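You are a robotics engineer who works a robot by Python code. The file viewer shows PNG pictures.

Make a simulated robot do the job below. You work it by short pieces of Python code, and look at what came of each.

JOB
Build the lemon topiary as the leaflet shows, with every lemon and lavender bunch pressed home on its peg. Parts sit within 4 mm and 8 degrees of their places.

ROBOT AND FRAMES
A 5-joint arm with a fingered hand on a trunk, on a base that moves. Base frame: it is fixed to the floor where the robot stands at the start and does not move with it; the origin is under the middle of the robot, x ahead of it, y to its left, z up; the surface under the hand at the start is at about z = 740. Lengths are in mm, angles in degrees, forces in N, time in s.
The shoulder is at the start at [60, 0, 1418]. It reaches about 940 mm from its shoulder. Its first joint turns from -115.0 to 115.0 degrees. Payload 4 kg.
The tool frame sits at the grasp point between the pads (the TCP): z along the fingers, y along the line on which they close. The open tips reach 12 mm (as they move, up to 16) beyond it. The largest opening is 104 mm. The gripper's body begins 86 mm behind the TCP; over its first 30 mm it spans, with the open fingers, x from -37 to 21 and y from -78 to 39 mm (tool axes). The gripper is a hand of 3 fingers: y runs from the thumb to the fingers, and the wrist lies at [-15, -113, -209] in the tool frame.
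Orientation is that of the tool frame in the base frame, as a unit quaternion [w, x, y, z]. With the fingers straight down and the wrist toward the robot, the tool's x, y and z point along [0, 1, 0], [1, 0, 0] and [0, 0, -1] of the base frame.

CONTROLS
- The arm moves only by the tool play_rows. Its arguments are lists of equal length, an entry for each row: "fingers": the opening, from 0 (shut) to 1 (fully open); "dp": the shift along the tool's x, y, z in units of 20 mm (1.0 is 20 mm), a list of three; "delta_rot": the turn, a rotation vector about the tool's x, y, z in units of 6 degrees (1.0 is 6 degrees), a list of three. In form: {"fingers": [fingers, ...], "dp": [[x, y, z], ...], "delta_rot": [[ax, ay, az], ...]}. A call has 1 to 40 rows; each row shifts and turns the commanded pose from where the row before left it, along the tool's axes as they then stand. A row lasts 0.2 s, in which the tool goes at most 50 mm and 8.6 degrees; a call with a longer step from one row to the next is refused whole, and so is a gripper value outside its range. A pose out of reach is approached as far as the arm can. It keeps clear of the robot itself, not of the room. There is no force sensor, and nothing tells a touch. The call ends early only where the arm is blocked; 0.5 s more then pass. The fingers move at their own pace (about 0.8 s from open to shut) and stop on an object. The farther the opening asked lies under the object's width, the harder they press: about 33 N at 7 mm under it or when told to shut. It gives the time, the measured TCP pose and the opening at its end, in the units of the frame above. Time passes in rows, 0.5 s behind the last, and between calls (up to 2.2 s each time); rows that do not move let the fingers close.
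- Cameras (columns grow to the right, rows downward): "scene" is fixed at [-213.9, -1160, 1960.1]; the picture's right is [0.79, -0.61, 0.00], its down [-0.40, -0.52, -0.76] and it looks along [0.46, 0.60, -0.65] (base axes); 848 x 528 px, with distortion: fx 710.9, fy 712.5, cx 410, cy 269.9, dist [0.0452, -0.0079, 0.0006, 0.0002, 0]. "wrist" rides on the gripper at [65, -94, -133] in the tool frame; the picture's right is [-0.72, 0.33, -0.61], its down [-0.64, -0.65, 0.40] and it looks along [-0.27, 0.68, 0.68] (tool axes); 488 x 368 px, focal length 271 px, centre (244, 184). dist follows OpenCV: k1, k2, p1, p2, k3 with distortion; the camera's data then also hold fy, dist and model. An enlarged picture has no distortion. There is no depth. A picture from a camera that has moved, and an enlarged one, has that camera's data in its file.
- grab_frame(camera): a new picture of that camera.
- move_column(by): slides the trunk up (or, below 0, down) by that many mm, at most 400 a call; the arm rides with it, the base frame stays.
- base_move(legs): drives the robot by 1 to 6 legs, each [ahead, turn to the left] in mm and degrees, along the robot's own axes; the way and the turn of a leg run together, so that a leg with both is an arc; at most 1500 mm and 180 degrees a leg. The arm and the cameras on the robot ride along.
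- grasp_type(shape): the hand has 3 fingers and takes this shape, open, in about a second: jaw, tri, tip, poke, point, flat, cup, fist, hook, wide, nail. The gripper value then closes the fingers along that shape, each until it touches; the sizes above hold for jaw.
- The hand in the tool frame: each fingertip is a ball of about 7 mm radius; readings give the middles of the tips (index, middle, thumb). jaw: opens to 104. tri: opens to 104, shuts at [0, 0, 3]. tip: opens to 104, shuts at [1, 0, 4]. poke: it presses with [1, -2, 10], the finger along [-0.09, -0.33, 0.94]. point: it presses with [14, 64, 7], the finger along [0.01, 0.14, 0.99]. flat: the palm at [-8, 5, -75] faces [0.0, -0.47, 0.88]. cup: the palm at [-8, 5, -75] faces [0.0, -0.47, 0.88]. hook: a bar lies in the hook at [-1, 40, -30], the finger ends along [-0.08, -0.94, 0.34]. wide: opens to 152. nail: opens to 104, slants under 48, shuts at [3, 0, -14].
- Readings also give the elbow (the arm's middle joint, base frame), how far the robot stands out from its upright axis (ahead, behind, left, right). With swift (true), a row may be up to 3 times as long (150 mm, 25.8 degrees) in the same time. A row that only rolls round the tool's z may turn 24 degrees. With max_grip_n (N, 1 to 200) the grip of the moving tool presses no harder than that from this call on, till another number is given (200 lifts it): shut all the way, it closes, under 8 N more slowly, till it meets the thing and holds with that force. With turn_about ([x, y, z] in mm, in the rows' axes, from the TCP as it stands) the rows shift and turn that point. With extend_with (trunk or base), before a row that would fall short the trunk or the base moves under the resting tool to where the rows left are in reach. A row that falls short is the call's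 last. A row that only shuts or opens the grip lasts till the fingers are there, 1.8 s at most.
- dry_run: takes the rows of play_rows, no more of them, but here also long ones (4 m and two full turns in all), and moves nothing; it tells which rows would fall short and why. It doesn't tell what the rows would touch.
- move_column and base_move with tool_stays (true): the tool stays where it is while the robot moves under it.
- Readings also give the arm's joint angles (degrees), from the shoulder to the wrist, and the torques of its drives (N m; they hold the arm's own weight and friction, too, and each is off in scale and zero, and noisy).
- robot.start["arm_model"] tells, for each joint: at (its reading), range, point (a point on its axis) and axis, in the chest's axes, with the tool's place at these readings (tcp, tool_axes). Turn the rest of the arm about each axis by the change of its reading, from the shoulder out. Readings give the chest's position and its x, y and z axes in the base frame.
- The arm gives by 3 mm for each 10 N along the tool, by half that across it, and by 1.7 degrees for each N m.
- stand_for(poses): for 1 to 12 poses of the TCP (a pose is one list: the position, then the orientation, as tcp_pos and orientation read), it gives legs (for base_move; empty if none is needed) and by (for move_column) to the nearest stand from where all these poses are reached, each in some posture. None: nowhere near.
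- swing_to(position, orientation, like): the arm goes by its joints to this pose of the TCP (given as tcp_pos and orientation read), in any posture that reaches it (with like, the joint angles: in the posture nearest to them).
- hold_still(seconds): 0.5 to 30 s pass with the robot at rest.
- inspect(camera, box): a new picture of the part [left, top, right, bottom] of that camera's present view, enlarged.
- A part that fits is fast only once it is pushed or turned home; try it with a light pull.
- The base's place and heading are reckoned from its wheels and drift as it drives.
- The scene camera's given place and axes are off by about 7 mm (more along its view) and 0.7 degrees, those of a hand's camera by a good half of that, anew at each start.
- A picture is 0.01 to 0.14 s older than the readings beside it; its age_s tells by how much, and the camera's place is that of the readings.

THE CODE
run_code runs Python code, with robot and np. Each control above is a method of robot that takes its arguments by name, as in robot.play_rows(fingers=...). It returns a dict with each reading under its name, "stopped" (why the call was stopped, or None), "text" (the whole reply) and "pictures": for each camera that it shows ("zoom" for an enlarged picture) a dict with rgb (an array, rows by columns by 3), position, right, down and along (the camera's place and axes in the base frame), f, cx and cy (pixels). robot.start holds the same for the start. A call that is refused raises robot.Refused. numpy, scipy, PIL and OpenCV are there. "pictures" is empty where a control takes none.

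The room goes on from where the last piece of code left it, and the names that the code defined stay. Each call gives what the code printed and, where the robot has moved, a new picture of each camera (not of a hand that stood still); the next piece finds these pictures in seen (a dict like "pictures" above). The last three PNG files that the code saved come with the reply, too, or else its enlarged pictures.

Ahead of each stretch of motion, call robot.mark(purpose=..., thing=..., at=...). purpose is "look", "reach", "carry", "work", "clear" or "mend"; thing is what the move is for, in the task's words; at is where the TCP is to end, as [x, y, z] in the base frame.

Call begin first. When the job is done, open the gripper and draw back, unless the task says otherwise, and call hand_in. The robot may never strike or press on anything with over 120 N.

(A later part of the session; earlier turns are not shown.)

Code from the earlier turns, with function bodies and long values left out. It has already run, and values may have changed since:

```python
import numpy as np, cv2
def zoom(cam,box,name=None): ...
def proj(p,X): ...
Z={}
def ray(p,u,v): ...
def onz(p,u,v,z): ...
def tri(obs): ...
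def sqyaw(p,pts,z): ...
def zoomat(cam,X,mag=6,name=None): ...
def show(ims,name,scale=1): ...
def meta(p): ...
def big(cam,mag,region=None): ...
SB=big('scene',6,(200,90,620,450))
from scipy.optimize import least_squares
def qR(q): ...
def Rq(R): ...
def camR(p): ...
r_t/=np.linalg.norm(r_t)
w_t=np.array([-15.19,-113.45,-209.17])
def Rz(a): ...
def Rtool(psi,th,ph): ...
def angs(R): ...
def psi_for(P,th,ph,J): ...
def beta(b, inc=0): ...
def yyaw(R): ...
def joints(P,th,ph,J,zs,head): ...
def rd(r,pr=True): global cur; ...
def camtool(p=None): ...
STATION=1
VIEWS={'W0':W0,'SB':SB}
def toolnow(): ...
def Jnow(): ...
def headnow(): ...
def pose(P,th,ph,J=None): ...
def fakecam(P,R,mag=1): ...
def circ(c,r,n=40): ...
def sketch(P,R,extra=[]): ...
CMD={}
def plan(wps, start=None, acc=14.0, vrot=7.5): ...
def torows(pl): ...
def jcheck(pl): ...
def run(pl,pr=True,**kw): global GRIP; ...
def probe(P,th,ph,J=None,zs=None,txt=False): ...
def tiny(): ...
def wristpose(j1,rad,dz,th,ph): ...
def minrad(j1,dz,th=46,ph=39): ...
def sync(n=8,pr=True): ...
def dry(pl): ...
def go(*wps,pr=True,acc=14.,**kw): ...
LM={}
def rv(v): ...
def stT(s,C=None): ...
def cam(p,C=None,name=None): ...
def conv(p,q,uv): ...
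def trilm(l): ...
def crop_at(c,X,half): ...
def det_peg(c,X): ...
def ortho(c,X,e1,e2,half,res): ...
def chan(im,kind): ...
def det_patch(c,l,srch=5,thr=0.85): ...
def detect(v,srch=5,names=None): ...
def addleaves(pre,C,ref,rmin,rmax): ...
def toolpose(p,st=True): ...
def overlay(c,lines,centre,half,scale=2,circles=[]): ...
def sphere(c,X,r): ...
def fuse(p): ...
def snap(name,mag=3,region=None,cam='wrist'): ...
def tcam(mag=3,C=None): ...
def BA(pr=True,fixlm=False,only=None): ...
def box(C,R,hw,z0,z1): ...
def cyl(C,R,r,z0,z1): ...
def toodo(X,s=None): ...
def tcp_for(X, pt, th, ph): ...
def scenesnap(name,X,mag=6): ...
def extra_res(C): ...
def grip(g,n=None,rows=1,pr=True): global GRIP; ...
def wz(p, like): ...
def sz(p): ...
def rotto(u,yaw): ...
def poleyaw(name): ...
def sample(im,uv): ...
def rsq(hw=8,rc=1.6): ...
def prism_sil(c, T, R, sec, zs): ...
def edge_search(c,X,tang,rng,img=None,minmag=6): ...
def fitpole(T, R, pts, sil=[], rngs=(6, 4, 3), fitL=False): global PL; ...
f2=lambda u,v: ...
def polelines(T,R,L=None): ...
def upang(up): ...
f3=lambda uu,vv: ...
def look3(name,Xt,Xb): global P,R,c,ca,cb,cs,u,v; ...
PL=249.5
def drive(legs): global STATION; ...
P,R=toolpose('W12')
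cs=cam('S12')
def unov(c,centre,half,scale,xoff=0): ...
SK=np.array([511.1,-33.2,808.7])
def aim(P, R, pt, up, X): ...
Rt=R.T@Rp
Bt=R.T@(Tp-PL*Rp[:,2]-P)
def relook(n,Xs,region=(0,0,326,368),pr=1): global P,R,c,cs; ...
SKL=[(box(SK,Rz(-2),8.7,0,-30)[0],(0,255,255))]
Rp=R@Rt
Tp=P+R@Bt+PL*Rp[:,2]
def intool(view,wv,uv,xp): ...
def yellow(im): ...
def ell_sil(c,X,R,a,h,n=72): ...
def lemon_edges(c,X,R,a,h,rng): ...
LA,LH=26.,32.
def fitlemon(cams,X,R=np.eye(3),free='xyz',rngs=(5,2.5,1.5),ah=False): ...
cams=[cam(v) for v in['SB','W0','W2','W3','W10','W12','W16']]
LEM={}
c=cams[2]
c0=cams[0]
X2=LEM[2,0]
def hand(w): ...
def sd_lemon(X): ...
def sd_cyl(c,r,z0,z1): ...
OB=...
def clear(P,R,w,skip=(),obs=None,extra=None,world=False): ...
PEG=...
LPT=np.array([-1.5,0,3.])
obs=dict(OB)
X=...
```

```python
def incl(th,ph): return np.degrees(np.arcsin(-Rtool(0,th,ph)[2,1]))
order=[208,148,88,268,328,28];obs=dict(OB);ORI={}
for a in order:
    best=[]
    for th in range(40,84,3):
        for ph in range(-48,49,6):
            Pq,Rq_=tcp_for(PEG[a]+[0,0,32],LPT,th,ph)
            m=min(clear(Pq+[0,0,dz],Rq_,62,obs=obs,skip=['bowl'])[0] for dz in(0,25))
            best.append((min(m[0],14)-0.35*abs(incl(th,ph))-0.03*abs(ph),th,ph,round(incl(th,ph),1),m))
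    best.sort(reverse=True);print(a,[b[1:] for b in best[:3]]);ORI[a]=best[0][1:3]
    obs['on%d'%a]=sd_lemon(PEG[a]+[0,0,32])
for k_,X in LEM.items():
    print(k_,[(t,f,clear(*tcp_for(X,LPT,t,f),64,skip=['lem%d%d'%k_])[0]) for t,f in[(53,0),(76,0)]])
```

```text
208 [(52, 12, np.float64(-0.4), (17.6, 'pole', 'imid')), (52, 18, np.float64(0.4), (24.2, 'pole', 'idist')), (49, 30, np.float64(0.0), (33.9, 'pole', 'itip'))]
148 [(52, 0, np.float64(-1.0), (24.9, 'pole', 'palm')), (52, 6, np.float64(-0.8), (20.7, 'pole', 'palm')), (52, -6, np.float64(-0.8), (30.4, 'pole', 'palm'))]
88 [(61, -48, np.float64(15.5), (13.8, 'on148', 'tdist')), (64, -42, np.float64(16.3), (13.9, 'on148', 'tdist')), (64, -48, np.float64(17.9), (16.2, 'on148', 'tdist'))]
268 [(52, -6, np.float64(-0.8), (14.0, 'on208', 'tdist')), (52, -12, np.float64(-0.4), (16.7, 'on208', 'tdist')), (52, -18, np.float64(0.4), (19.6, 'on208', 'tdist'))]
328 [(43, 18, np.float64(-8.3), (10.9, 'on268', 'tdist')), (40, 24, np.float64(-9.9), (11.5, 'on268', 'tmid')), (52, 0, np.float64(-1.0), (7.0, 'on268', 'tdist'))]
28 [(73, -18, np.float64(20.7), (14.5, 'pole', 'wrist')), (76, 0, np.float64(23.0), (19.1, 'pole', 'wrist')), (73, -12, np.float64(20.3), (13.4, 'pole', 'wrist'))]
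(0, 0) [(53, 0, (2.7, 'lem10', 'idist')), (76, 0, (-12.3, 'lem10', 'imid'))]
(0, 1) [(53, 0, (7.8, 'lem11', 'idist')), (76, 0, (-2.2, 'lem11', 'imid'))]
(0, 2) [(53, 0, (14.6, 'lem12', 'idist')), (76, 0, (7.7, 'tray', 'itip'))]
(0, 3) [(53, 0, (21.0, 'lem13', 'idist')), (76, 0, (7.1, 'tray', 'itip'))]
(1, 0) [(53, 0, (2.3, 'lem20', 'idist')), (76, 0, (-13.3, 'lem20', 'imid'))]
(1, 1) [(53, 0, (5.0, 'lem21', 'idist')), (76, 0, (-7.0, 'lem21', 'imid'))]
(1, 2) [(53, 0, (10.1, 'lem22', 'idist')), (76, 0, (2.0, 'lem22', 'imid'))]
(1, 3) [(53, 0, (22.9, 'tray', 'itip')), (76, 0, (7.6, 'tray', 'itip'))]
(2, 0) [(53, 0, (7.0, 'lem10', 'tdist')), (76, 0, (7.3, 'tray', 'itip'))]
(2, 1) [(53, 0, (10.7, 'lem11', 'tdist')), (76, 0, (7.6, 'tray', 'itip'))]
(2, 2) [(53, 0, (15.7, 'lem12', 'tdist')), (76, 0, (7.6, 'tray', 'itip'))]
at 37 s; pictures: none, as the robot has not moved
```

```python
LA,LH=26.2,33.0;LPT=np.array([-1.5,0,3.5])
def pathclear(pl,w,skip=(),extra=None,n0=0):
    best={}
    for i,(P,R,g,t,f) in enumerate(pl[n0:]):
        for d,n,pn in clear(P,R,w,skip,extra=extra):
            if d<best.get(n,(1e9,))[0]: best[n]=(d,n,pn,i+n0)
    return sorted(best.values())[:3]
def go(*wps,pr=True,acc=14.,chk=None,**kw):
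    wps=list(wps);pl=plan(wps,acc=acc)
    if chk is not None:
        fine=plan([dict(w_,v=min(w_.get('v',42),9)) for w_ in wps],acc=acc);cl=pathclear(fine,**{k:v for k,v in chk.items() if k!='min'})
        print('clear',cl,'of',len(fine))
        if cl[0][0]<chk.get('min',2): raise Exception('too close')
    tx=dry(pl)
    if not tx.startswith('every'): raise Exception('dry run: '+tx)
    return run(pl,pr,**kw)
th,ph=52,12;key=(0,2)
Pg,Rg=tcp_for(LEM[key],LPT,th,ph)
robot.mark(purpose='clear',thing='pole',at=(CMD['P']+[-12,-55,8]).tolist())
r=grip(0.62)
robot.mark(purpose='reach',thing='lemon',at=Pg.tolist())
r=go(dict(d=(-14,-70,8),b=35,v=30),dict(P=Pg+[0,0,85],th=th,ph=ph,b=45),dict(P=Pg,v=22),chk=dict(w=64,skip=['lem%d%d'%key]))
snap('W17',3,(80,92,326,368));scenesnap('S17',LEM[key]);scenesnap('S17p',SK+[0,0,125]);P,R=toolpose('W17');c=cam('W17');cs=cam('S17')
print(R.T@(LEM[key]-P),fitlemon([c],LEM[key],free='xy'))
tips=P+np.array(cur['fingertips'])@R.T;X=LEM[key]
show([overlay(c,[ell_sil(c,X,np.eye(3),LA,LH)[0]]+[sphere(c,t,7) for t in tips],X,220,1.1),overlay(cs,[ell_sil(cs,X,np.eye(3),LA,LH)[0]]+[sphere(cs,t,7) for t in tips],X,160,1.5),VIEWS['S17p']['rgb'][:,300:560]],'z1.png')
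```

```text
t 38.8 grip 64.5 [[6.0, 39.0, 4.2], [-11.2, 38.6, 3.7], [0.4, -40.0, 2.2]] None
clear [(13.1, 'lem03', 'mdist', 48), (20.9, 'pole', 'iprox', 0), (21.3, 'polepeg', 'palm', 0)] of 49
t 42.1 rows 15 P [ 414.48 -377.23  780.05] err [ 1.75 -0.88 -1.46] ang [-39.67  52.2   11.79] aerr [ 0.1   0.2  -0.21] grip 64.7 tq [-0.77, -17.64, -1.09, -0.75, 0.04] 
[-2.41 -1.55  2.03] (array([ 412.08, -377.66,  777.85]), [32], np.float64(0.053244788580315186), np.float64(26.199984445113657), np.float64(32.99998619658072))
at 42 s; pictures: scene, wrist, t.png, z1.png
```

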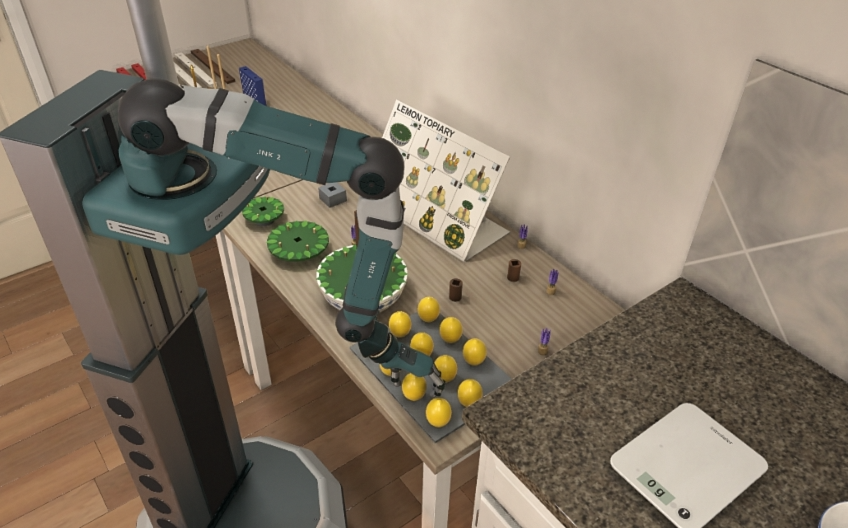

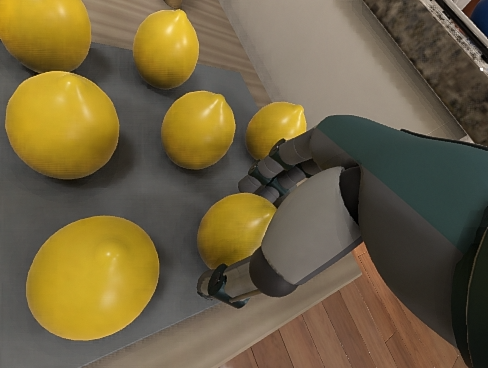

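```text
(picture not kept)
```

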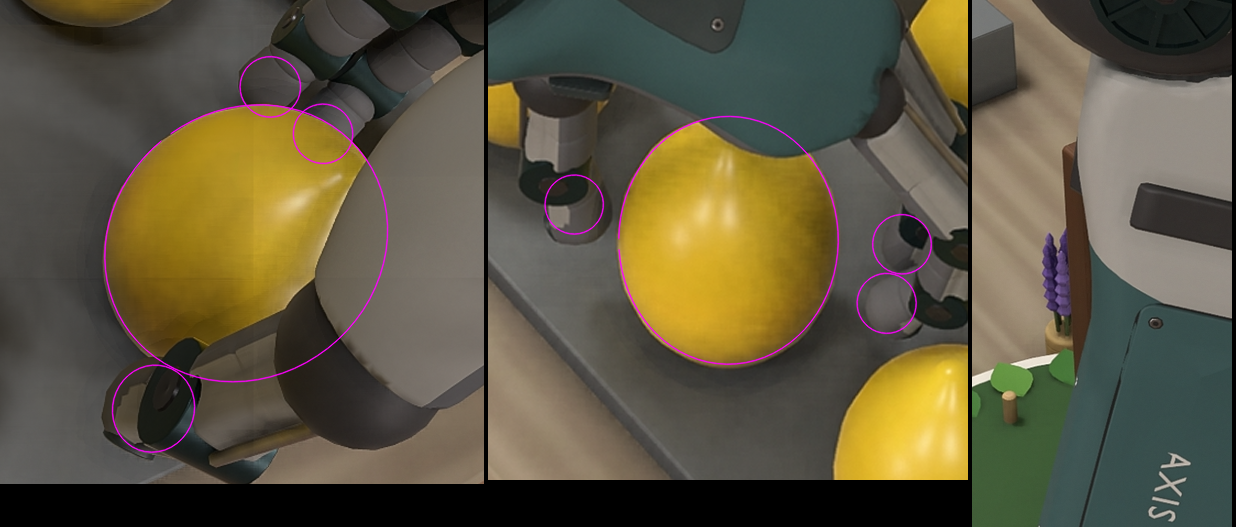

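```python
def lemon_edges(c,X,R,a,h,rng):
    if (X-c['position'])@c['along']<40: return None
    Xs,tg,q=ell_sil(c,X,R,a,h);uv=proj(c,Xs);t=proj(c,Xs+tg*.01)-uv;t/=np.linalg.norm(t,axis=1)[:,None];n=np.c_[-t[:,1],t[:,0]]
    n*=np.sign(((uv-proj(c,X))*n).sum(1))[:,None]
    if '_rg' not in c:
        im=c['rgb'].astype(np.float32);c['_rg']=cv2.GaussianBlur(im[...,0]-im[...,2]+0.5*(im[...,0]-im[...,1]),(0,0),.7);c['_y']=cv2.GaussianBlur(yellow(c['rgb']),(0,0),.7)
    px=c['f']/((X-c['position'])@c['along']);s=np.arange(-rng*px-2,rng*px+2,.5);xy=uv[:,None]+s[None,:,None]*n[:,None]
    pr=sample(c['_y'],xy);p2=sample(c['_rg'],xy)
    ins=np.median(pr[:,:4],1);out=np.median(pr[:,-4:],1)
    g=p2[:,:-2]-p2[:,2:];i=g.argmax(1).clip(1,g.shape[1]-2);kk=np.arange(len(i))
    den=np.minimum(g[kk,i-1]+g[kk,i+1]-2*g[kk,i],-1e-6);d=s[1:-1][i]+.5*np.clip((g[kk,i-1]-g[kk,i+1])/(2*den),-1,1)
    H,W_=c['_y'].shape;m=rng*px+3
    ok=(ins>.33)&(out<.33)&(g[kk,i]>6)&(uv[:,0]>m)&(uv[:,0]<W_-m)&(uv[:,1]>m)&(uv[:,1]<H-m)&(q[:,2]<.93)&(q[:,2]>-.93)
    return uv+d[:,None]*n,n/px,ok
X=LEM[key]
for nm in ['W17','S17','SB','W2','W1']:
    c_=cam(nm);e,n,ok=lemon_edges(c_,X,np.eye(3),LA,LH,1.5);Xs,_,q=ell_sil(c_,X,np.eye(3),LA,LH);d=((e-proj(c_,Xs))*n).sum(1)
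    print(nm,' '.join('%.1f:%.1f'%(q[i,2],d[i]) if ok[i] else '-' for i in range(0,72,3)))
robot.mark(purpose='reach',thing='lemon',at=Pg.tolist())
r=grip(0,15,rows=2)
snap('W18',3,(80,92,326,368));scenesnap('S18',LEM[key])
for nm in ['W18','S18']:
    c_=cam(nm);
    if nm[0]=='W': c_=dict(cam('W17'),rgb=c_['rgb'])
    e,n,ok=lemon_edges(c_,X,np.eye(3),LA,LH,2.5);Xs,_,q=ell_sil(c_,X,np.eye(3),LA,LH);d=((e-proj(c_,Xs))*n).sum(1)
    print(nm,' '.join('%.1f:%.1f'%(q[i,2],d[i]) if ok[i] else '-' for i in range(0,72,3)))
c=dict(cam('W17'),rgb=VIEWS['W18']['rgb']);cs=cam('S18');tips=P+np.array(cur['fingertips'])@R.T
show([overlay(c,[ell_sil(c,X,np.eye(3),LA,LH)[0]]+[sphere(c,t,7) for t in tips],X,220,1.1),overlay(cs,[ell_sil(cs,X,np.eye(3),LA,LH)[0]]+[sphere(cs,t,7) for t in tips],X,160,1.5)],'z1.png')
```

```text
W17 0.1:-0.2 0.3:0.1 0.5:-0.1 0.6:0.1 0.7:-0.2 0.8:0.0 0.8:0.1 - - - - - - - - - - - - -0.5:0.5 -0.5:0.4 -0.4:0.1 -0.2:0.2 -0.1:-0.1
S17 0.0:0.2 0.2:0.0 0.4:0.2 0.5:0.3 0.6:0.3 0.7:-1.3 - - - 0.5:0.3 0.4:0.2 0.2:0.3 0.0:0.2 -0.2:0.1 -0.3:0.5 -0.5:0.4 -0.6:0.6 -0.7:0.7 -0.7:0.7 -0.7:0.7 -0.6:0.6 -0.5:0.7 -0.3:0.4 -0.2:0.4
SB 0.0:0.3 0.2:0.0 0.4:0.2 0.5:0.4 0.6:0.3 0.7:0.1 0.7:0.2 0.7:0.1 0.6:0.3 0.5:0.5 0.4:0.4 0.2:0.4 0.0:0.4 -0.2:0.3 -0.3:0.6 -0.5:0.7 -0.6:0.7 -0.7:0.5 -0.7:0.7 -0.7:0.6 -0.6:0.6 -0.5:0.6 -0.3:0.4 -0.2:0.3
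W2 0.0:0.7 0.2:0.7 0.4:0.4 0.6:0.5 0.7:0.4 0.8:0.2 0.9:0.7 - - - 0.4:-0.1 0.2:-0.0 0.0:0.1 -0.2:0.1 -0.4:0.3 -0.6:0.6 -0.7:0.5 -0.8:0.9 -0.8:0.8 -0.8:0.7 -0.7:0.8 -0.6:0.8 -0.4:0.5 -0.2:0.7
W1 0.0:0.5 0.3:0.6 0.5:0.4 0.6:0.0 0.8:0.2 - - 0.9:-0.1 0.8:-0.0 0.6:-0.1 0.5:-0.0 0.3:0.2 0.0:0.2 -0.2:0.2 -0.4:0.3 -0.6:0.7 -0.7:0.8 -0.8:1.1 -0.8:1.2 -0.8:1.3 -0.7:0.7 -0.6:0.8 -0.4:0.6 -0.2:0.6
t 43.6 grip 44.6 [[5.7, 27.7, 4.0], [-11.2, 28.3, 4.5], [-0.5, -32.0, 2.5]] None
W18 0.1:0.4 0.3:0.9 0.5:1.1 0.6:1.7 0.7:1.6 0.8:1.8 0.8:0.3 - - - - - - - - - - - - - -0.5:-0.6 -0.4:-0.6 -0.2:-0.1 -0.1:-0.0
S18 0.0:-1.7 0.2:-2.1 0.4:-1.7 0.5:-1.4 0.6:-1.0 0.7:-1.2 - - - 0.5:1.2 0.4:2.1 0.2:2.1 0.0:2.1 -0.2:1.0 -0.3:0.4 -0.5:1.4 -0.6:1.5 -0.7:1.0 -0.7:0.6 -0.7:0.0 -0.6:-0.4 -0.5:-0.9 -0.3:-1.3 -0.2:-1.6
at 44 s; pictures: scene, wrist, t.png, z1.png
```

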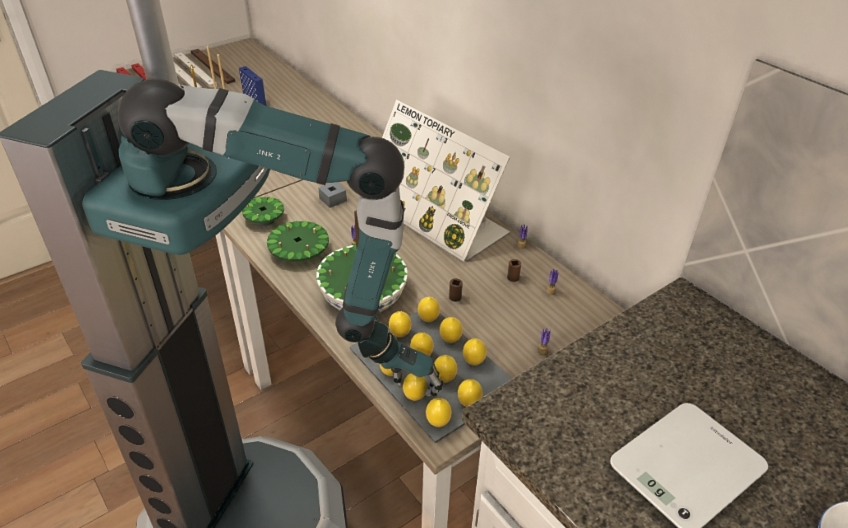

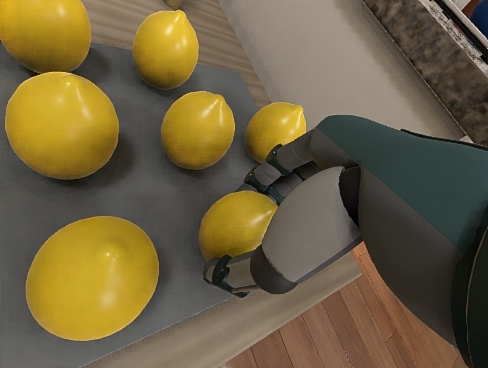

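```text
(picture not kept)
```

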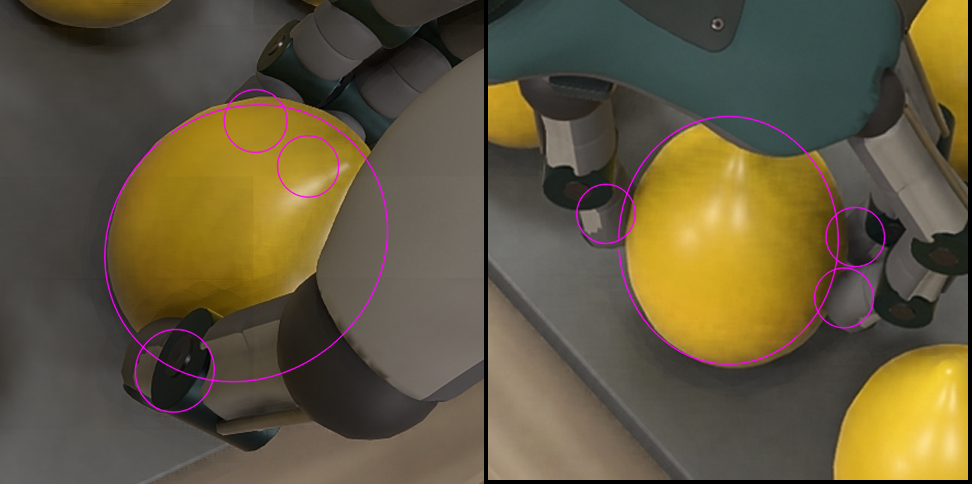

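```python
LPOLY=np.zeros(5)
def collect():
    Q=[];D=[];V=[]
    for k_,X in LEM.items():
        for nm in ['SB','W1','W2','W3','W10','W12','W16','W17']:
            c_=CAMS[nm];o=lemon_edges(c_,X,np.eye(3),LA,LH,1.8)
            if o is None or o[2].sum()<25: continue
            e,n,ok=o;Xs,_,q=ell_sil(c_,X,np.eye(3),LA,LH);d=((e-proj(c_,Xs))*n).sum(1)
            Q.append(np.c_[q[ok,2],d[ok],(n/np.linalg.norm(n,axis=1)[:,None])[ok]]);V.append((k_,nm))
    return Q,V
CAMS={nm:cam(nm) for nm in ['SB','W1','W2','W3','W10','W12','W16','W17']}
Q,V=collect();A=np.vstack(Q)
for q0 in np.arange(-.9,.91,.1):
    m=np.abs(A[:,0]-q0)<.05;print('%.1f %.2f %.2f'%(q0,np.median(A[m,1]),np.median(np.abs(A[m,1]-np.median(A[m,1])))),end=' | ')
LPOLY=least_squares(lambda p:(np.polyval(p,A[:,0])-A[:,1])/.15,np.zeros(6),loss='cauchy').x;print(LPOLY)
def fitlemon(cams,X,R=np.eye(3),tilt=3.,rngs=(4,2.2,1.5),sx=(20,20,20),pr=True,X0=None):
    X=np.array(X,float);X0=X.copy() if X0 is None else X0;R0_=R;x=np.r_[X-X0,0,0]
    mk=lambda x:(X0+x[:3],rv([-x[4],x[3],0])@R0_)
    for rng in rngs:
        E=[(c,)+e for c in cams for e in [lemon_edges(c,*mk(x),LA,LH,rng)] if e is not None and e[2].sum()>=8]
        def res(x):
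            o=[]
            for c,e,n,ok in E:
                Xs,_,q=ell_sil(c,*mk(x),LA,LH);o.append((((e-proj(c,Xs))*n).sum(1)-np.polyval(LPOLY,q[:,2]))[ok]/.15)
            return np.concatenate(o+[x[:3]/np.array(sx),x[3:]/tilt])
        s=least_squares(res,x,loss='cauchy');x=s.x
    X,R=mk(x);cov=np.linalg.inv(s.jac.T@s.jac)
    if pr: print('lemon',X,'lean',np.degrees(R[:2,2]),'bottom',X-32*R[:,2],'sd',np.sqrt(np.diag(cov)),[int(e[3].sum()) for e in E],'res %.2f'%(np.median(np.abs(s.fun))*.15))
    return X,R
for k_ in [(0,0),(1,1),(2,0)]: fitlemon([CAMS['SB'],CAMS['W2'],CAMS['W10']],LEM[k_])
X1,R1=fitlemon([cam('W17'),cam('S17')],LEM[key])
X2,R2=fitlemon([c,cam('S18')],LEM[key])
print(R.T@(X1-P),R.T@(X2-P))
```

```text
-0.9 0.69 0.12 | -0.8 0.71 0.26 | -0.7 0.64 0.17 | -0.6 0.63 0.13 | -0.5 0.61 0.14 | -0.4 0.40 0.12 | -0.3 0.55 0.14 | -0.2 0.38 0.16 | -0.1 0.27 0.13 | -0.0 0.31 0.19 | 0.1 0.13 0.14 | 0.2 0.14 0.19 | 0.3 0.31 0.14 | 0.4 0.10 0.18 | 0.5 0.24 0.16 | 0.6 0.33 0.17 | 0.7 0.05 0.15 | 0.8 0.02 0.17 | 0.9 0.33 0.50 | [-0.38 -0.92  0.11  0.77 -0.35  0.26]
lemon [ 414.14 -207.42  777.83] lean [ 1.02 -0.34] bottom [ 413.57 -207.23  745.83] sd [0.03 0.03 0.05 0.33 0.3 ] [69, 65, 23] res 0.10
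lemon [ 498.53 -293.33  777.9 ] lean [-0.15  0.13] bottom [ 498.61 -293.41  745.9 ] sd [0.03 0.03 0.04 0.29 0.29] [72, 30, 72] res 0.09
lemon [ 584.47 -209.02  777.71] lean [-0.52  0.36] bottom [ 584.76 -209.22  745.71] sd [0.03 0.03 0.05 0.31 0.33] [72, 72, 19] res 0.10
lemon [ 412.19 -377.74  777.94] lean [-1.  -0.4] bottom [ 412.75 -377.52  745.95] sd [0.04 0.05 0.07 0.42 0.45] [35, 61] res 0.10
lemon [ 413.45 -379.26  778.32] lean [-0.7  -1.88] bottom [ 413.85 -378.21  746.34] sd [0.04 0.05 0.07 0.26 0.54] [38, 60] res 0.10
[-2.64 -1.57  1.91] [-2.63  0.41  1.54]
at 44 s; pictures: none, as the robot has not moved
```

```python
def heldlemon(pt,up): return np.array([np.r_[pt,26.6],np.r_[pt+up*12,22],np.r_[pt-up*11,22]])
Lc=R.T@(X2-P);Lu=R.T@np.array([0.005,-0.026,1]);Lu/=np.linalg.norm(Lu);del OB['lem%d%d'%key]
for a,X in PEG.items(): OB['peg%d'%a]=sd_cyl(X,3,808,822.7)
a=208;th,ph=upang(Lu);print(th,ph)
Ph,Rh=tcp_for(PEG[a]+[0,0,14+4+32],Lc,th,ph)
robot.mark(purpose='carry',thing='lemon',at=Ph.tolist())
r=go(dict(d=(0,0,105),b=45,v=30),dict(P=Ph+[0,0,35],th=th,ph=ph,b=25),dict(P=Ph,v=16),chk=dict(w=46,extra=heldlemon(Lc,Lu),skip=['tray','table']));print(cur['fingertips'])
def lemlook(n,peg,pr=1):
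    global Xl,Rl
    relook(n,peg+[0,0,40],pr=pr)
    Xl,Rl=fitlemon([c,cs],P+R@Lc,rotto(R@Lu,0),tilt=2.)
    B=Xl-32*Rl[:,2];print('bottom-peg',B-peg,'centre-peg',Xl-peg,'in tool',R.T@(Xl-P),R.T@Rl[:,2])
    L=lambda c:[ell_sil(c,Xl,Rl,LA+.3,LH+.3)[0],(circ(peg+[0,0,14],2.8),(0,255,255)),(circ(peg,2.8),(0,255,255)),circ(B,3)]
    show([overlay(c,L(c),Xl-[0,0,10],220,.9),overlay(cs,L(cs),Xl-[0,0,10],132,1.5)],'z1.png')
lemlook(19,PEG[a])
```

```text
51.01586045766641 10.229858484379724
clear [(3.0, 'peg208', 'held', 47), (13.7, 'bowl', 'held', 47), (16.1, 'pole', 'imid', 46)] of 48
t 47.1 rows 15 P [439.76 -68.9  859.92] err [-0.88 -1.99 -0.59] ang [ 7.43 51.04 10.04] aerr [-0.06  0.02 -0.19] grip 44.3 tq [-1.09, -15.89, -0.49, -0.79, 0.13] 
[[7.7, 28.0, 4.1], [-10.5, 28.4, 3.8], [1.0, -31.7, 3.7]]
st {2: array([ 0.24, -0.03, -0.09])}
W19 20 med 0.28 max 1.2 Bl9 [ 0.   -0.    1.15 -0.   -0.08 -0.  ]
lemon [441.37 -71.06 859.2 ] lean [0.87 0.82] bottom [440.88 -71.52 827.21] sd [0.05 0.05 0.07 0.33 0.34] [38, 66] res 0.08
bottom-peg [-1.2  -1.56 18.51] centre-peg [-0.71 -1.1  50.5 ] in tool [-2.39  0.25  1.95] [ 0.12  0.04 -0.99]
at 47 s; pictures: scene, wrist, t.png, z1.png
```

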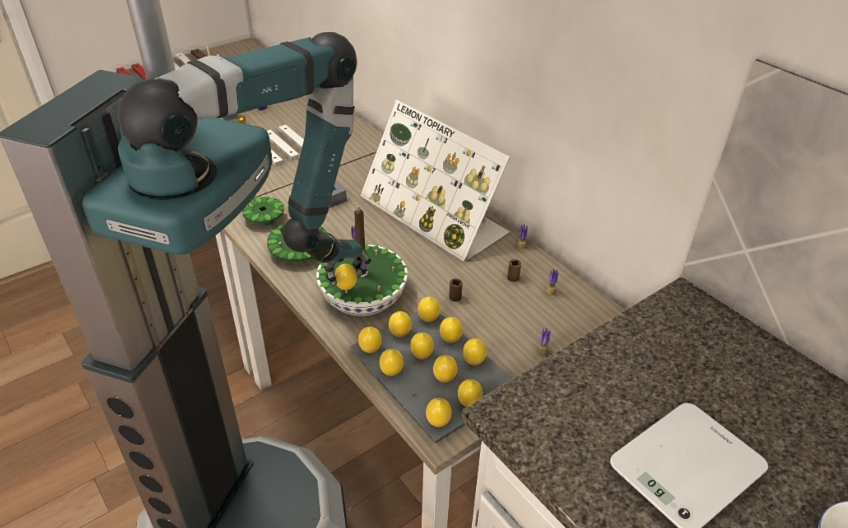

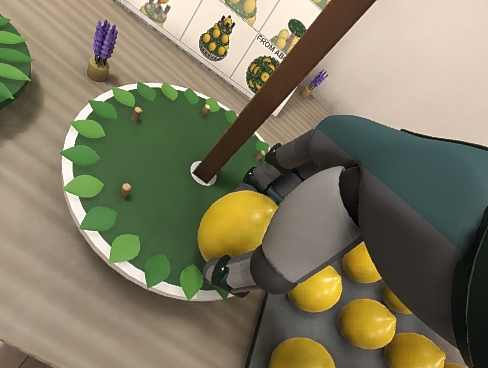

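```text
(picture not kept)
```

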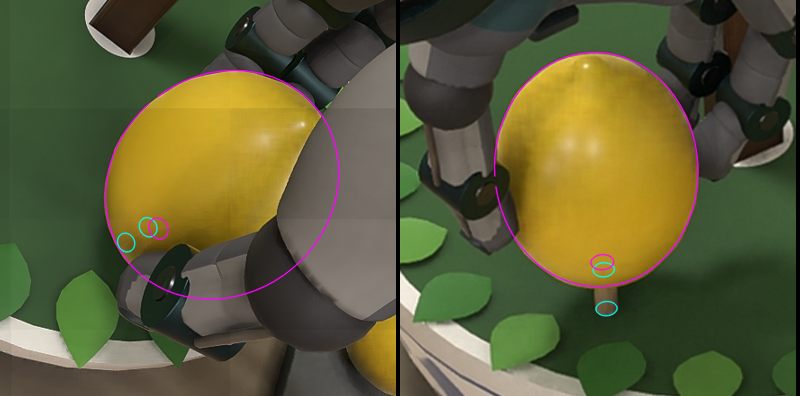

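```python
Lc=R.T@(Xl-P);Lu=R.T@Rl[:,2]
robot.mark(purpose='work',thing='lemon',at=(CMD['P']+[1,1.3,-20]).tolist())
r=go(dict(d=(1.0,1.35,-1.5),b=1,v=3),dict(d=(0,0,-7),v=4,b=2),dict(d=(0,0,-11.5),v=5),acc=6);print(cur['fingertips'])
lemlook(20,PEG[a])
```

```text
t 48.6 rows 5 P [441.47 -66.19 842.71] err [-0.17 -0.63  2.2 ] ang [ 7.49 51.07 10.12] aerr [-0.17  0.05 -0.11] grip 44.2 tq [-1.42, -16.75, -1.49, -1.08, 0.13] 
[[6.9, 27.1, 4.1], [-10.5, 28.4, 3.8], [1.0, -31.7, 3.7]]
st {2: array([-0.08, -1.04, -0.05])}
W20 21 med 0.31 max 1.9 Bl16 [-0.   -0.    0.33  0.01 -0.03 -0.  ]
lemon [442.07 -70.02 840.19] lean [0.93 0.67] bottom [441.55 -70.39 808.2 ] sd [0.06 0.05 0.07 0.36 0.34] [38, 66] res 0.09
bottom-peg [-0.53 -0.44 -0.5 ] centre-peg [-0.01 -0.07 31.49] in tool [-2.48 -0.06  1.83] [ 0.12  0.04 -0.99]
at 49 s; pictures: scene, wrist, t.png, z1.png
```

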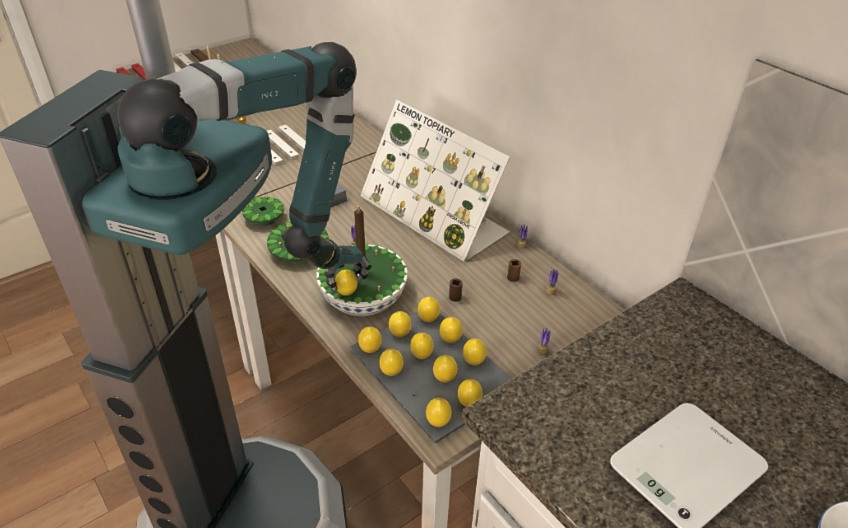

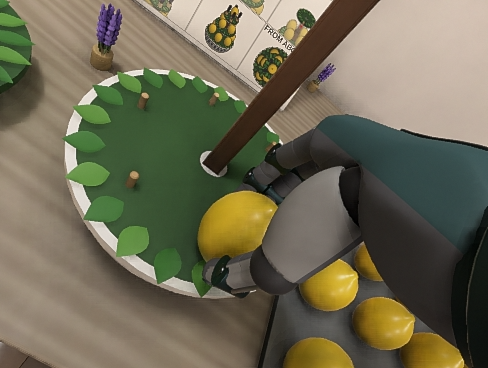

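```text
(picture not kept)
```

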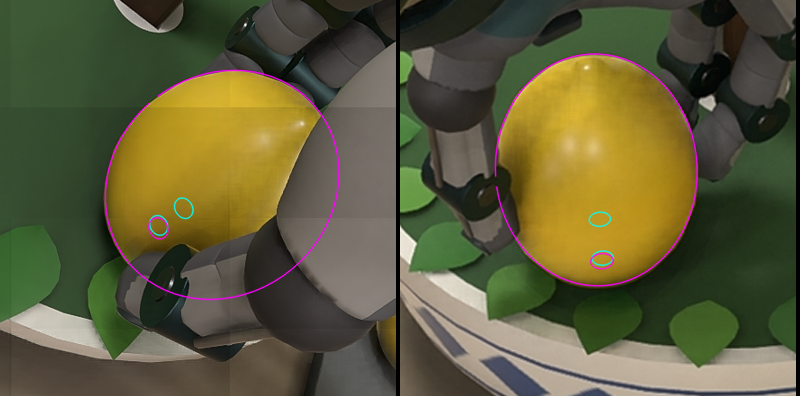

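```python
robot.mark(purpose='work',thing='lemon',at=(CMD['P']+[0,0,-5]).tolist())
r=go(dict(d=(0,0,-5),v=3),acc=6);print(cur['fingertips'])
lemlook(21,PEG[a]);print(P-CMD['P'])
```

```text
t 49.2 rows 2 P [440.76 -67.26 839.21] err [-0.87 -1.7   3.7 ] ang [ 7.59 50.91 10.19] aerr [-0.1  -0.1  -0.04] grip 44.6 tq [-1.08, -11.91, -1.01, 0.48, -0.07] 
[[6.9, 27.1, 4.1], [-11.3, 27.8, 2.7], [0.4, -31.5, 3.0]]
st {2: array([ 0.48, -0.42, -0.08])}
W21 20 med 0.33 max 1.2 Bl16 [ 0.   -0.    0.68  0.02 -0.03 -0.  ]
lemon [442.11 -69.91 840.  ] lean [0.89 0.78] bottom [441.61 -70.35 808.  ] sd [0.05 0.05 0.07 0.31 0.33] [37, 66] res 0.08
bottom-peg [-0.47 -0.39 -0.7 ] centre-peg [ 0.03  0.04 31.3 ] in tool [-2.54  0.    0.59] [ 0.13  0.04 -0.99]
[ 0.47 -1.9   5.36]
at 49 s; pictures: scene, wrist, t.png, z1.png
```

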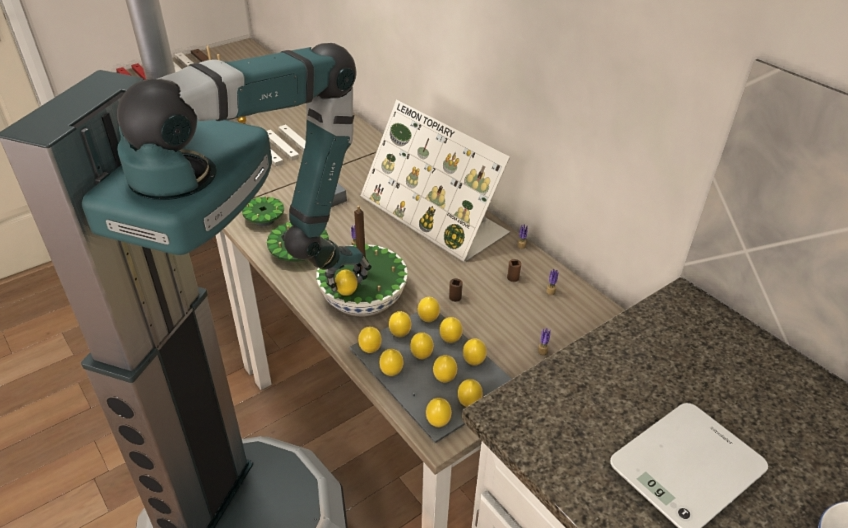

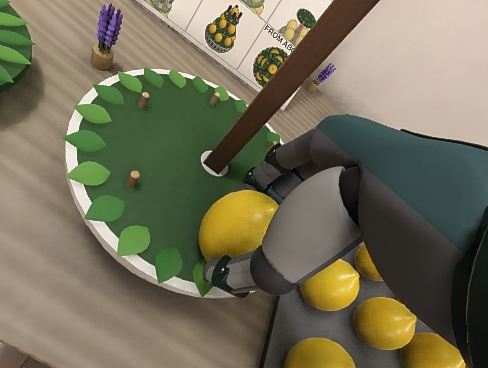

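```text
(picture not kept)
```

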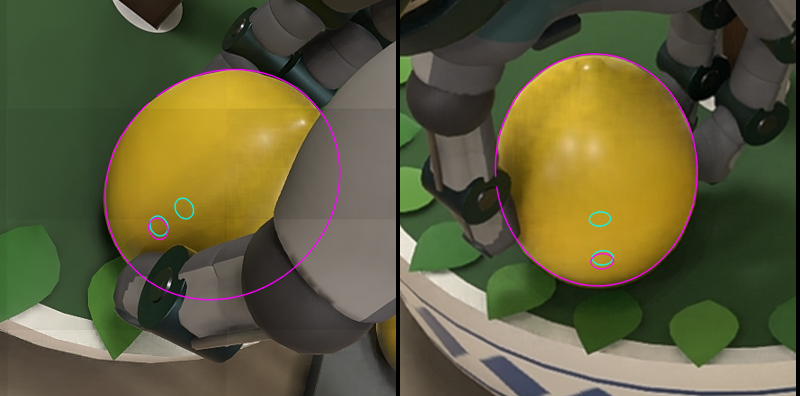

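```python
robot.mark(purpose='work',thing='lemon',at=(CMD['P']+[0,0,8]).tolist())
r=go(dict(d=(0,0,8),v=5),acc=8);print(cur['fingertips'])
lemlook(22,PEG[a]);print(P-CMD['P'])
```

```text
t 50.1 rows 2 P [440.86 -66.01 843.27] err [-0.78 -0.45 -0.24] ang [ 7.74 50.98 10.38] aerr [ 0.03 -0.03  0.15] grip 44.1 tq [-1.25, -15.81, 0.04, -0.8, 0.07] 
[[6.9, 27.1, 4.1], [-11.5, 27.4, 3.6], [0.4, -31.5, 3.0]]
st {2: array([ 0.37, -0.96, -0.04])}
W22 20 med 0.32 max 2.4 Bl8 [ 0.   -0.    0.73 -0.01 -0.03  0.  ]
lemon [441.72 -69.44 842.35] lean [0.63 1.16] bottom [441.37 -70.09 810.36] sd [0.05 0.04 0.06 0.36 0.34] [37, 66] res 0.08
bottom-peg [-0.71 -0.13  1.66] centre-peg [-0.36  0.52 33.65] in tool [-2.59  0.05  1.65] [ 0.13  0.04 -0.99]
[ 0.01 -1.49  0.77]
at 50 s; pictures: scene, wrist, t.png, z1.png
```

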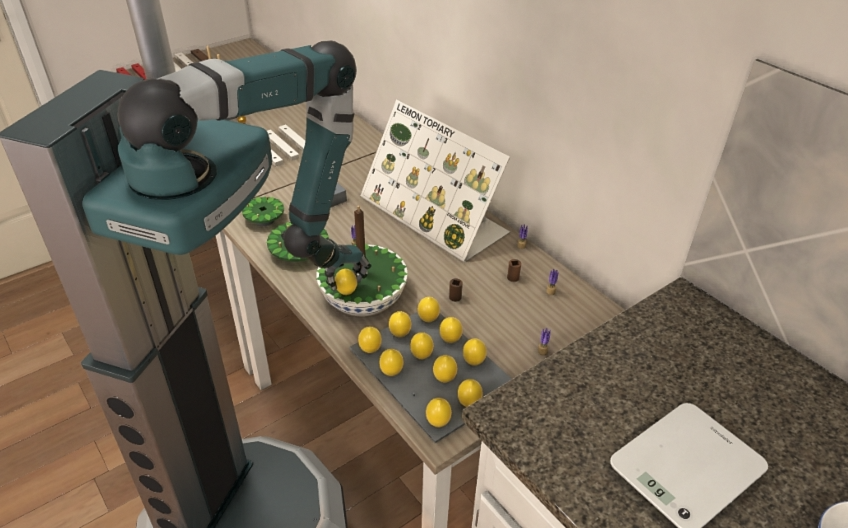

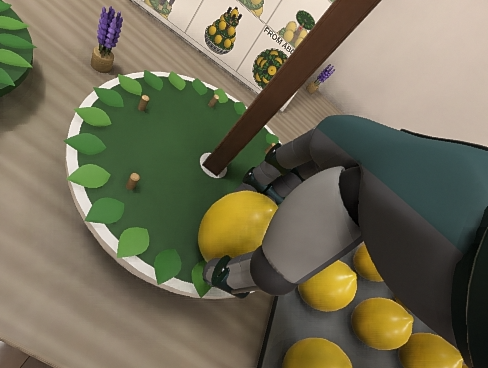

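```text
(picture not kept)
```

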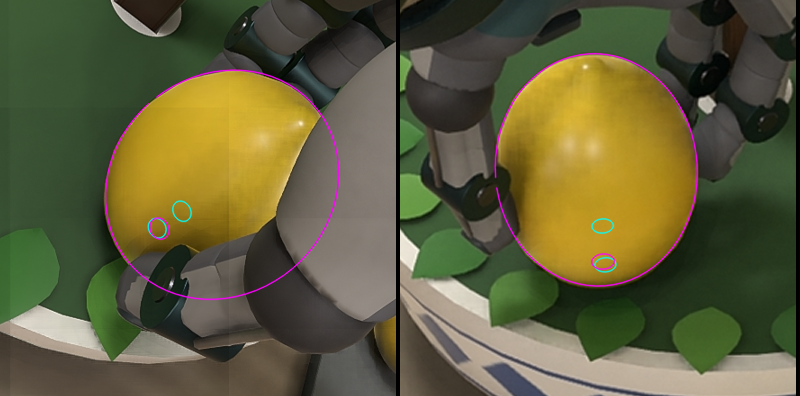

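```python
X=np.array([412.3,-377.7,747.])
p=sz(zoomat('scene',X,6));pw=wz(zoomat('wrist',np.array([370,-170,747.]),3),'W22')
im=overlay(p,[np.array([X+[0,0,-7],X+[0,0,10]]),np.array([X+[-3,2,0],X+[3,-2,0]])],X,50,6)
cS=cam('SB');Xc=onz(cS,*conv(Z['lemons'],SB,(176,207)),747);print(Xc)
c1=cam('W1')
show([im,overlay(cS,[circ(Xc,1)],Xc,50,4),overlay(c1,[circ(Xc,1)],Xc,50,4)],'z1.png')
print(proj(c1,Xc))
```

```text
[ 378.18 -176.55  747.  ]
[-304.27  586.89]
at 50 s; pictures: z1.png
```

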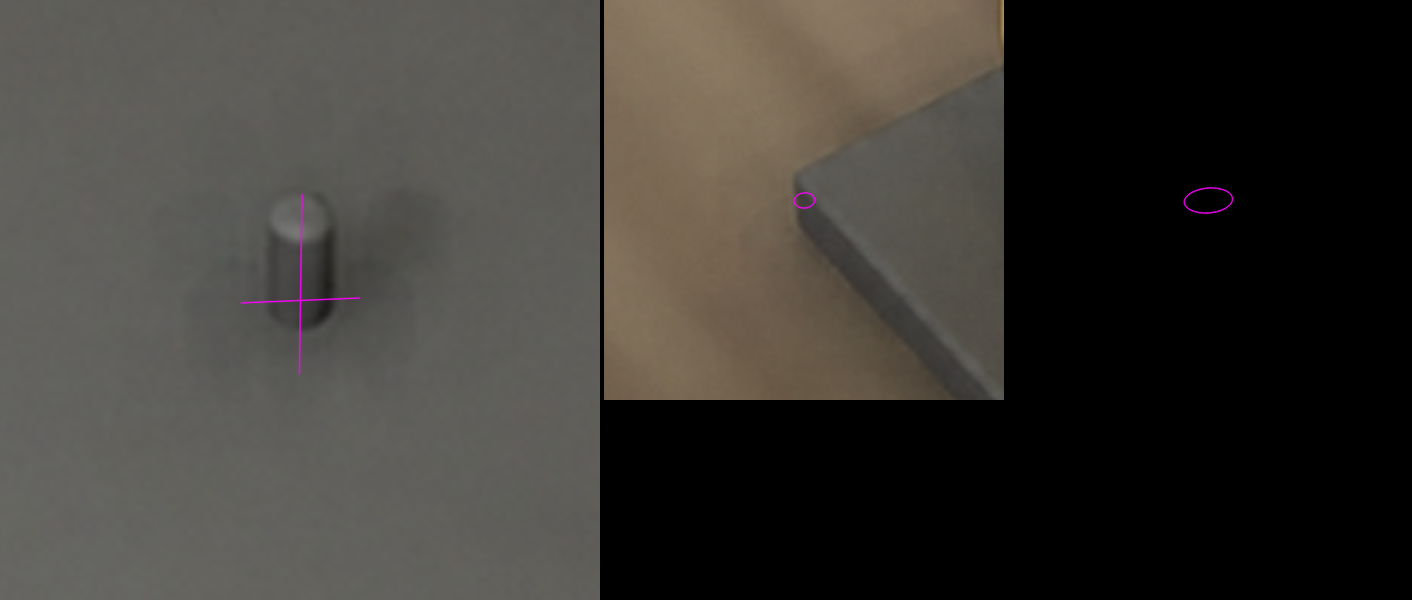

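```python
robot.mark(purpose='work',thing='lemon',at=(CMD['P']+[0.4,-0.3,-13]).tolist())
r=go(dict(d=(0.4,-0.3,14),v=9),acc=10,pr=False)
r=go(dict(d=(0,0,-14),v=7,b=2),dict(d=(0,0,-2.5),v=4),acc=8,pr=False)
r=go(dict(d=(0,0,-10),v=4),acc=8,max_grip_n=28);print(cur['fingertips'])
lemlook(23,PEG[a]);print(P-CMD['P'])
```

```text
t 52.7 rows 3 P [443.02 -66.8  839.2 ] err [ 0.98 -0.94  8.19] ang [ 7.61 50.84 10.23] aerr [-0.06 -0.18  0.  ] grip 40.8 tq [-1.14, -10.25, -1.35, 1.19, -0.07] 
[[7.2, 26.4, 3.2], [-12.4, 26.8, 3.0], [0.7, -30.5, 3.3]]
st {2: array([-0.52,  0.08, -0.07])}
W23 19 med 0.34 max 1.4 Bl16 [-0.    0.    0.66  0.01 -0.05 -0.  ]
lemon [442.1  -69.91 839.95] lean [0.94 0.64] bottom [441.57 -70.27 807.96] sd [0.05 0.05 0.06 0.32 0.35] [37, 66] res 0.07
bottom-peg [-0.51 -0.31 -0.74] centre-peg [ 0.02  0.04 31.25] in tool [-2.45  0.05 -0.44] [ 0.12  0.05 -0.99]
[ 0.04 -1.57  8.78]
at 53 s; pictures: scene, wrist, t.png, z1.png
```

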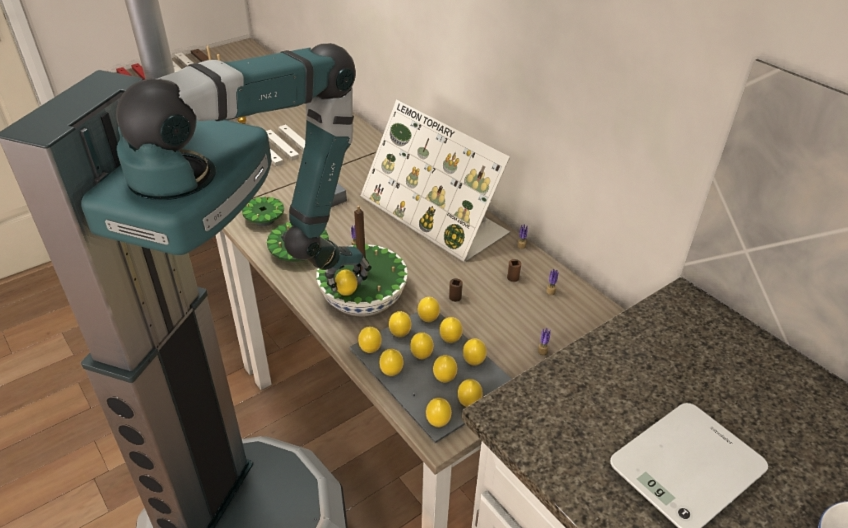

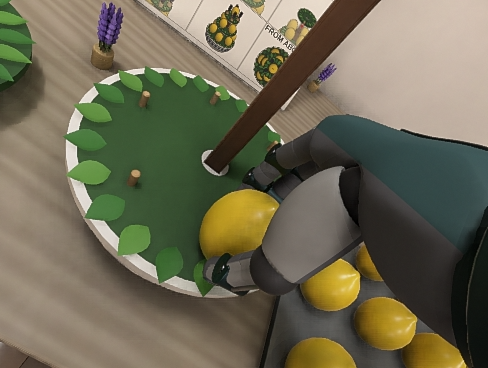

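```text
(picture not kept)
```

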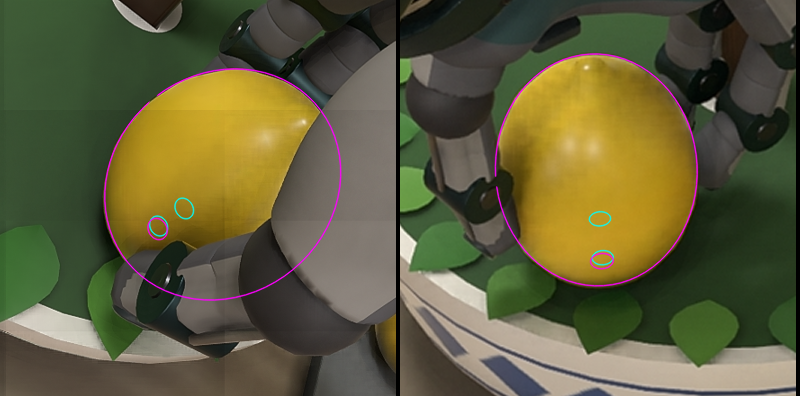

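```python
robot.mark(purpose='work',thing='lemon',at=(CMD['P']+[0,0,14]).tolist())
r=go(dict(d=(0,0,8.5),v=6),acc=10)
r=grip(0,3)
r=go(dict(d=(0,0,5.5),v=3),acc=8);print(cur['fingertips'])
lemlook(24,PEG[a]);print(P-CMD['P'])
```

```text
t 53.6 rows 2 P [441.25 -66.93 840.99] err [-0.78 -1.07  1.48] ang [ 7.48 51.07 10.01] aerr [-0.07  0.05 -0.22] grip 39.5 tq [-0.15, -15.01, -0.13, -0.58, 0.02] 
t 54.3 grip 42.7 [[7.2, 28.3, 4.0], [-11.0, 27.9, 4.1], [0.1, -32.7, 3.2]] None
t 55.2 rows 2 P [441.14 -67.35 845.46] err [-0.9  -1.5   0.45] ang [ 7.45 51.   10.06] aerr [-0.22 -0.01 -0.17] grip 44.3 tq [-0.89, -16.37, 0.04, -0.8, 0.01] 
[[7.2, 28.3, 4.0], [-11.5, 28.6, 3.6], [0.1, -32.7, 3.2]]
st {2: array([ 0.11, -0.4 , -0.13])}
W24 21 med 0.30 max 1.1 Bl16 [ 0.   -0.   -0.12 -0.   -0.01 -0.  ]
lemon [441.5 -70.8 843. ] lean [ 0.47 -1.24] bottom [441.23 -70.11 811.01] sd [0.05 0.05 0.06 0.35 0.33] [37, 66] res 0.08
bottom-peg [-0.85 -0.15  2.31] centre-peg [-0.58 -0.84 34.3 ] in tool [-2.81 -0.24  2.13] [ 0.09  0.04 -1.  ]
[-0.33 -2.38  0.43]
at 55 s; pictures: scene, wrist, t.png, z1.png
```

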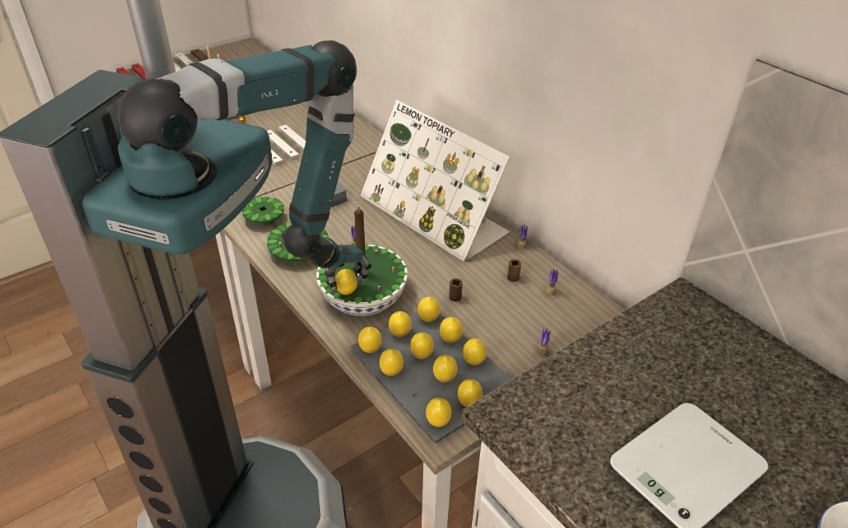

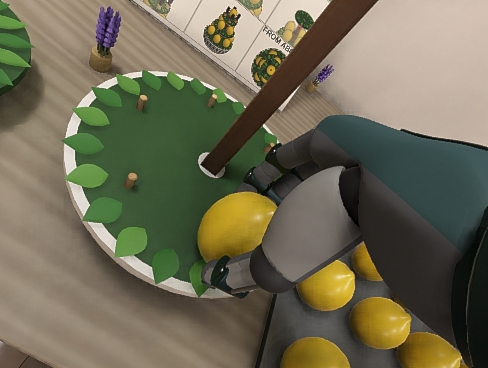

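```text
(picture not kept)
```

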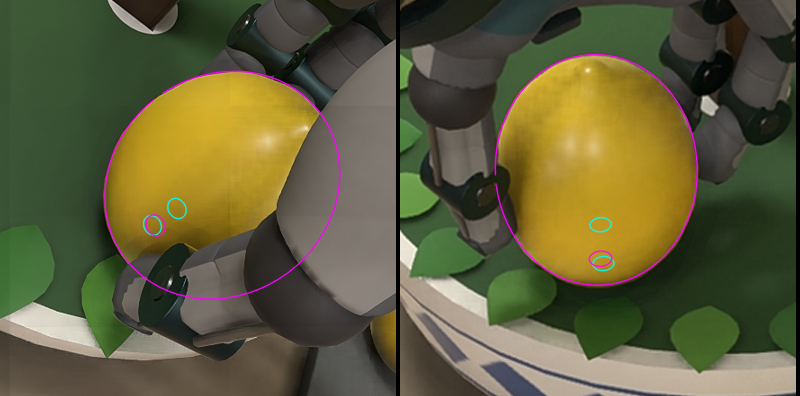

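```python
Lc=R.T@(Xl-P);Lu=R.T@(Rl[:,2]-np.radians([0.9,0.7,0]));Lu/=np.linalg.norm(Lu)
w_=aim(P,R,Lc,Lu,PEG[a]+[0,0,31.3]);print(w_,CMD['P']);zN=w_['P'][2]
robot.mark(purpose='work',thing='lemon',at=w_['P'].tolist())
r=go(dict(d=(0,0,13),v=9),acc=10,pr=False,max_grip_n=15)
r=go(dict(w_,P=w_['P']+[0,0,13],v=4,b=1),dict(P=w_['P'],v=7,b=1),dict(d=(0,0,-5),v=4),acc=8)
r=go(dict(d=(0,0,5),v=4),acc=8)
def status(n):
    lemlook(n,PEG[a],pr=0);print('   hand-cmd',toodo(P)-CMD['P'],'cmd-zN %.2f'%(CMD['P'][2]-zN),'tq',cur['joint torques'])
status(25)
```

```text
{'P': array([442.51, -64.93, 841.91]), 'th': np.float64(51.650769112031426), 'ph': np.float64(7.214826235421301)} [442.04 -65.86 845.01]
t 58.0 rows 9 P [441.17 -65.23 840.05] err [-1.34 -0.3   3.14] ang [ 7.96 51.79  7.13] aerr [-0.13  0.14 -0.09] grip 43.4 tq [-1.52, -14.01, -1.09, -0.14, 0.08] 
t 58.6 rows 2 P [442.67 -66.2  840.8 ] err [ 0.17 -1.28 -1.12] ang [ 8.06 51.92  7.2 ] aerr [-0.04  0.27 -0.01] grip 43.0 tq [-1.24, -18.32, -0.2, -1.17, 0.11] 
lemon [442.09 -69.97 840.05] lean [0.96 0.93] bottom [441.56 -70.49 808.06] sd [0.05 0.05 0.07 0.33 0.33] [37, 63] res 0.09
bottom-peg [-0.52 -0.53 -0.64] centre-peg [ 0.01 -0.01 31.35] in tool [-3.15 -0.17  1.4 ] [ 0.09  0.03 -1.  ]
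   hand-cmd [ 0.25 -1.27 -0.22] cmd-zN 0.00 tq [-1.24, -18.32, 0.92, -0.2, 0.1, -1.17, 0.11]
at 59 s; pictures: scene, wrist, t.png, z1.png
```

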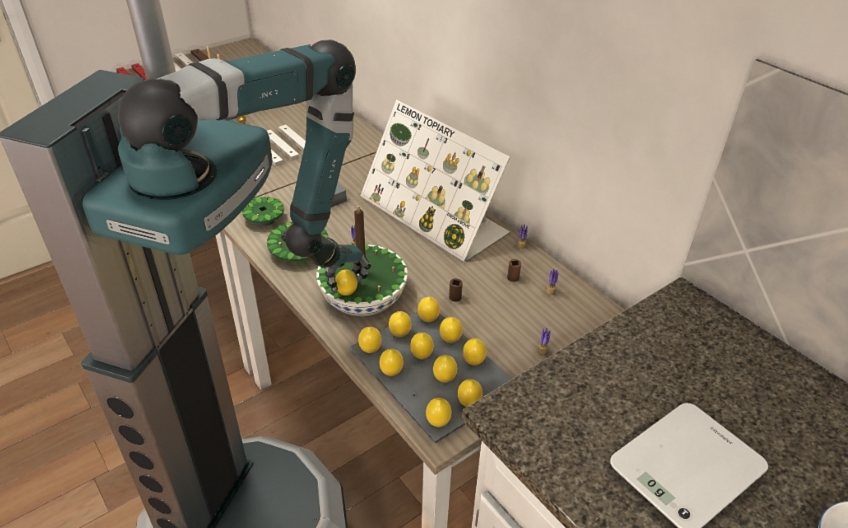

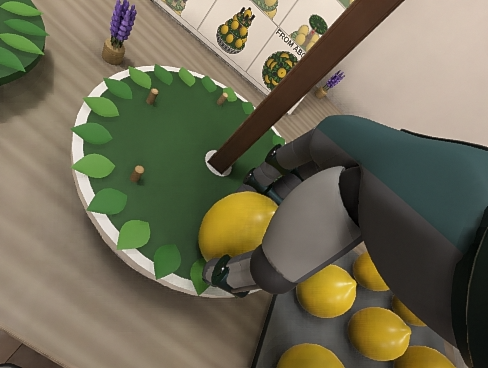

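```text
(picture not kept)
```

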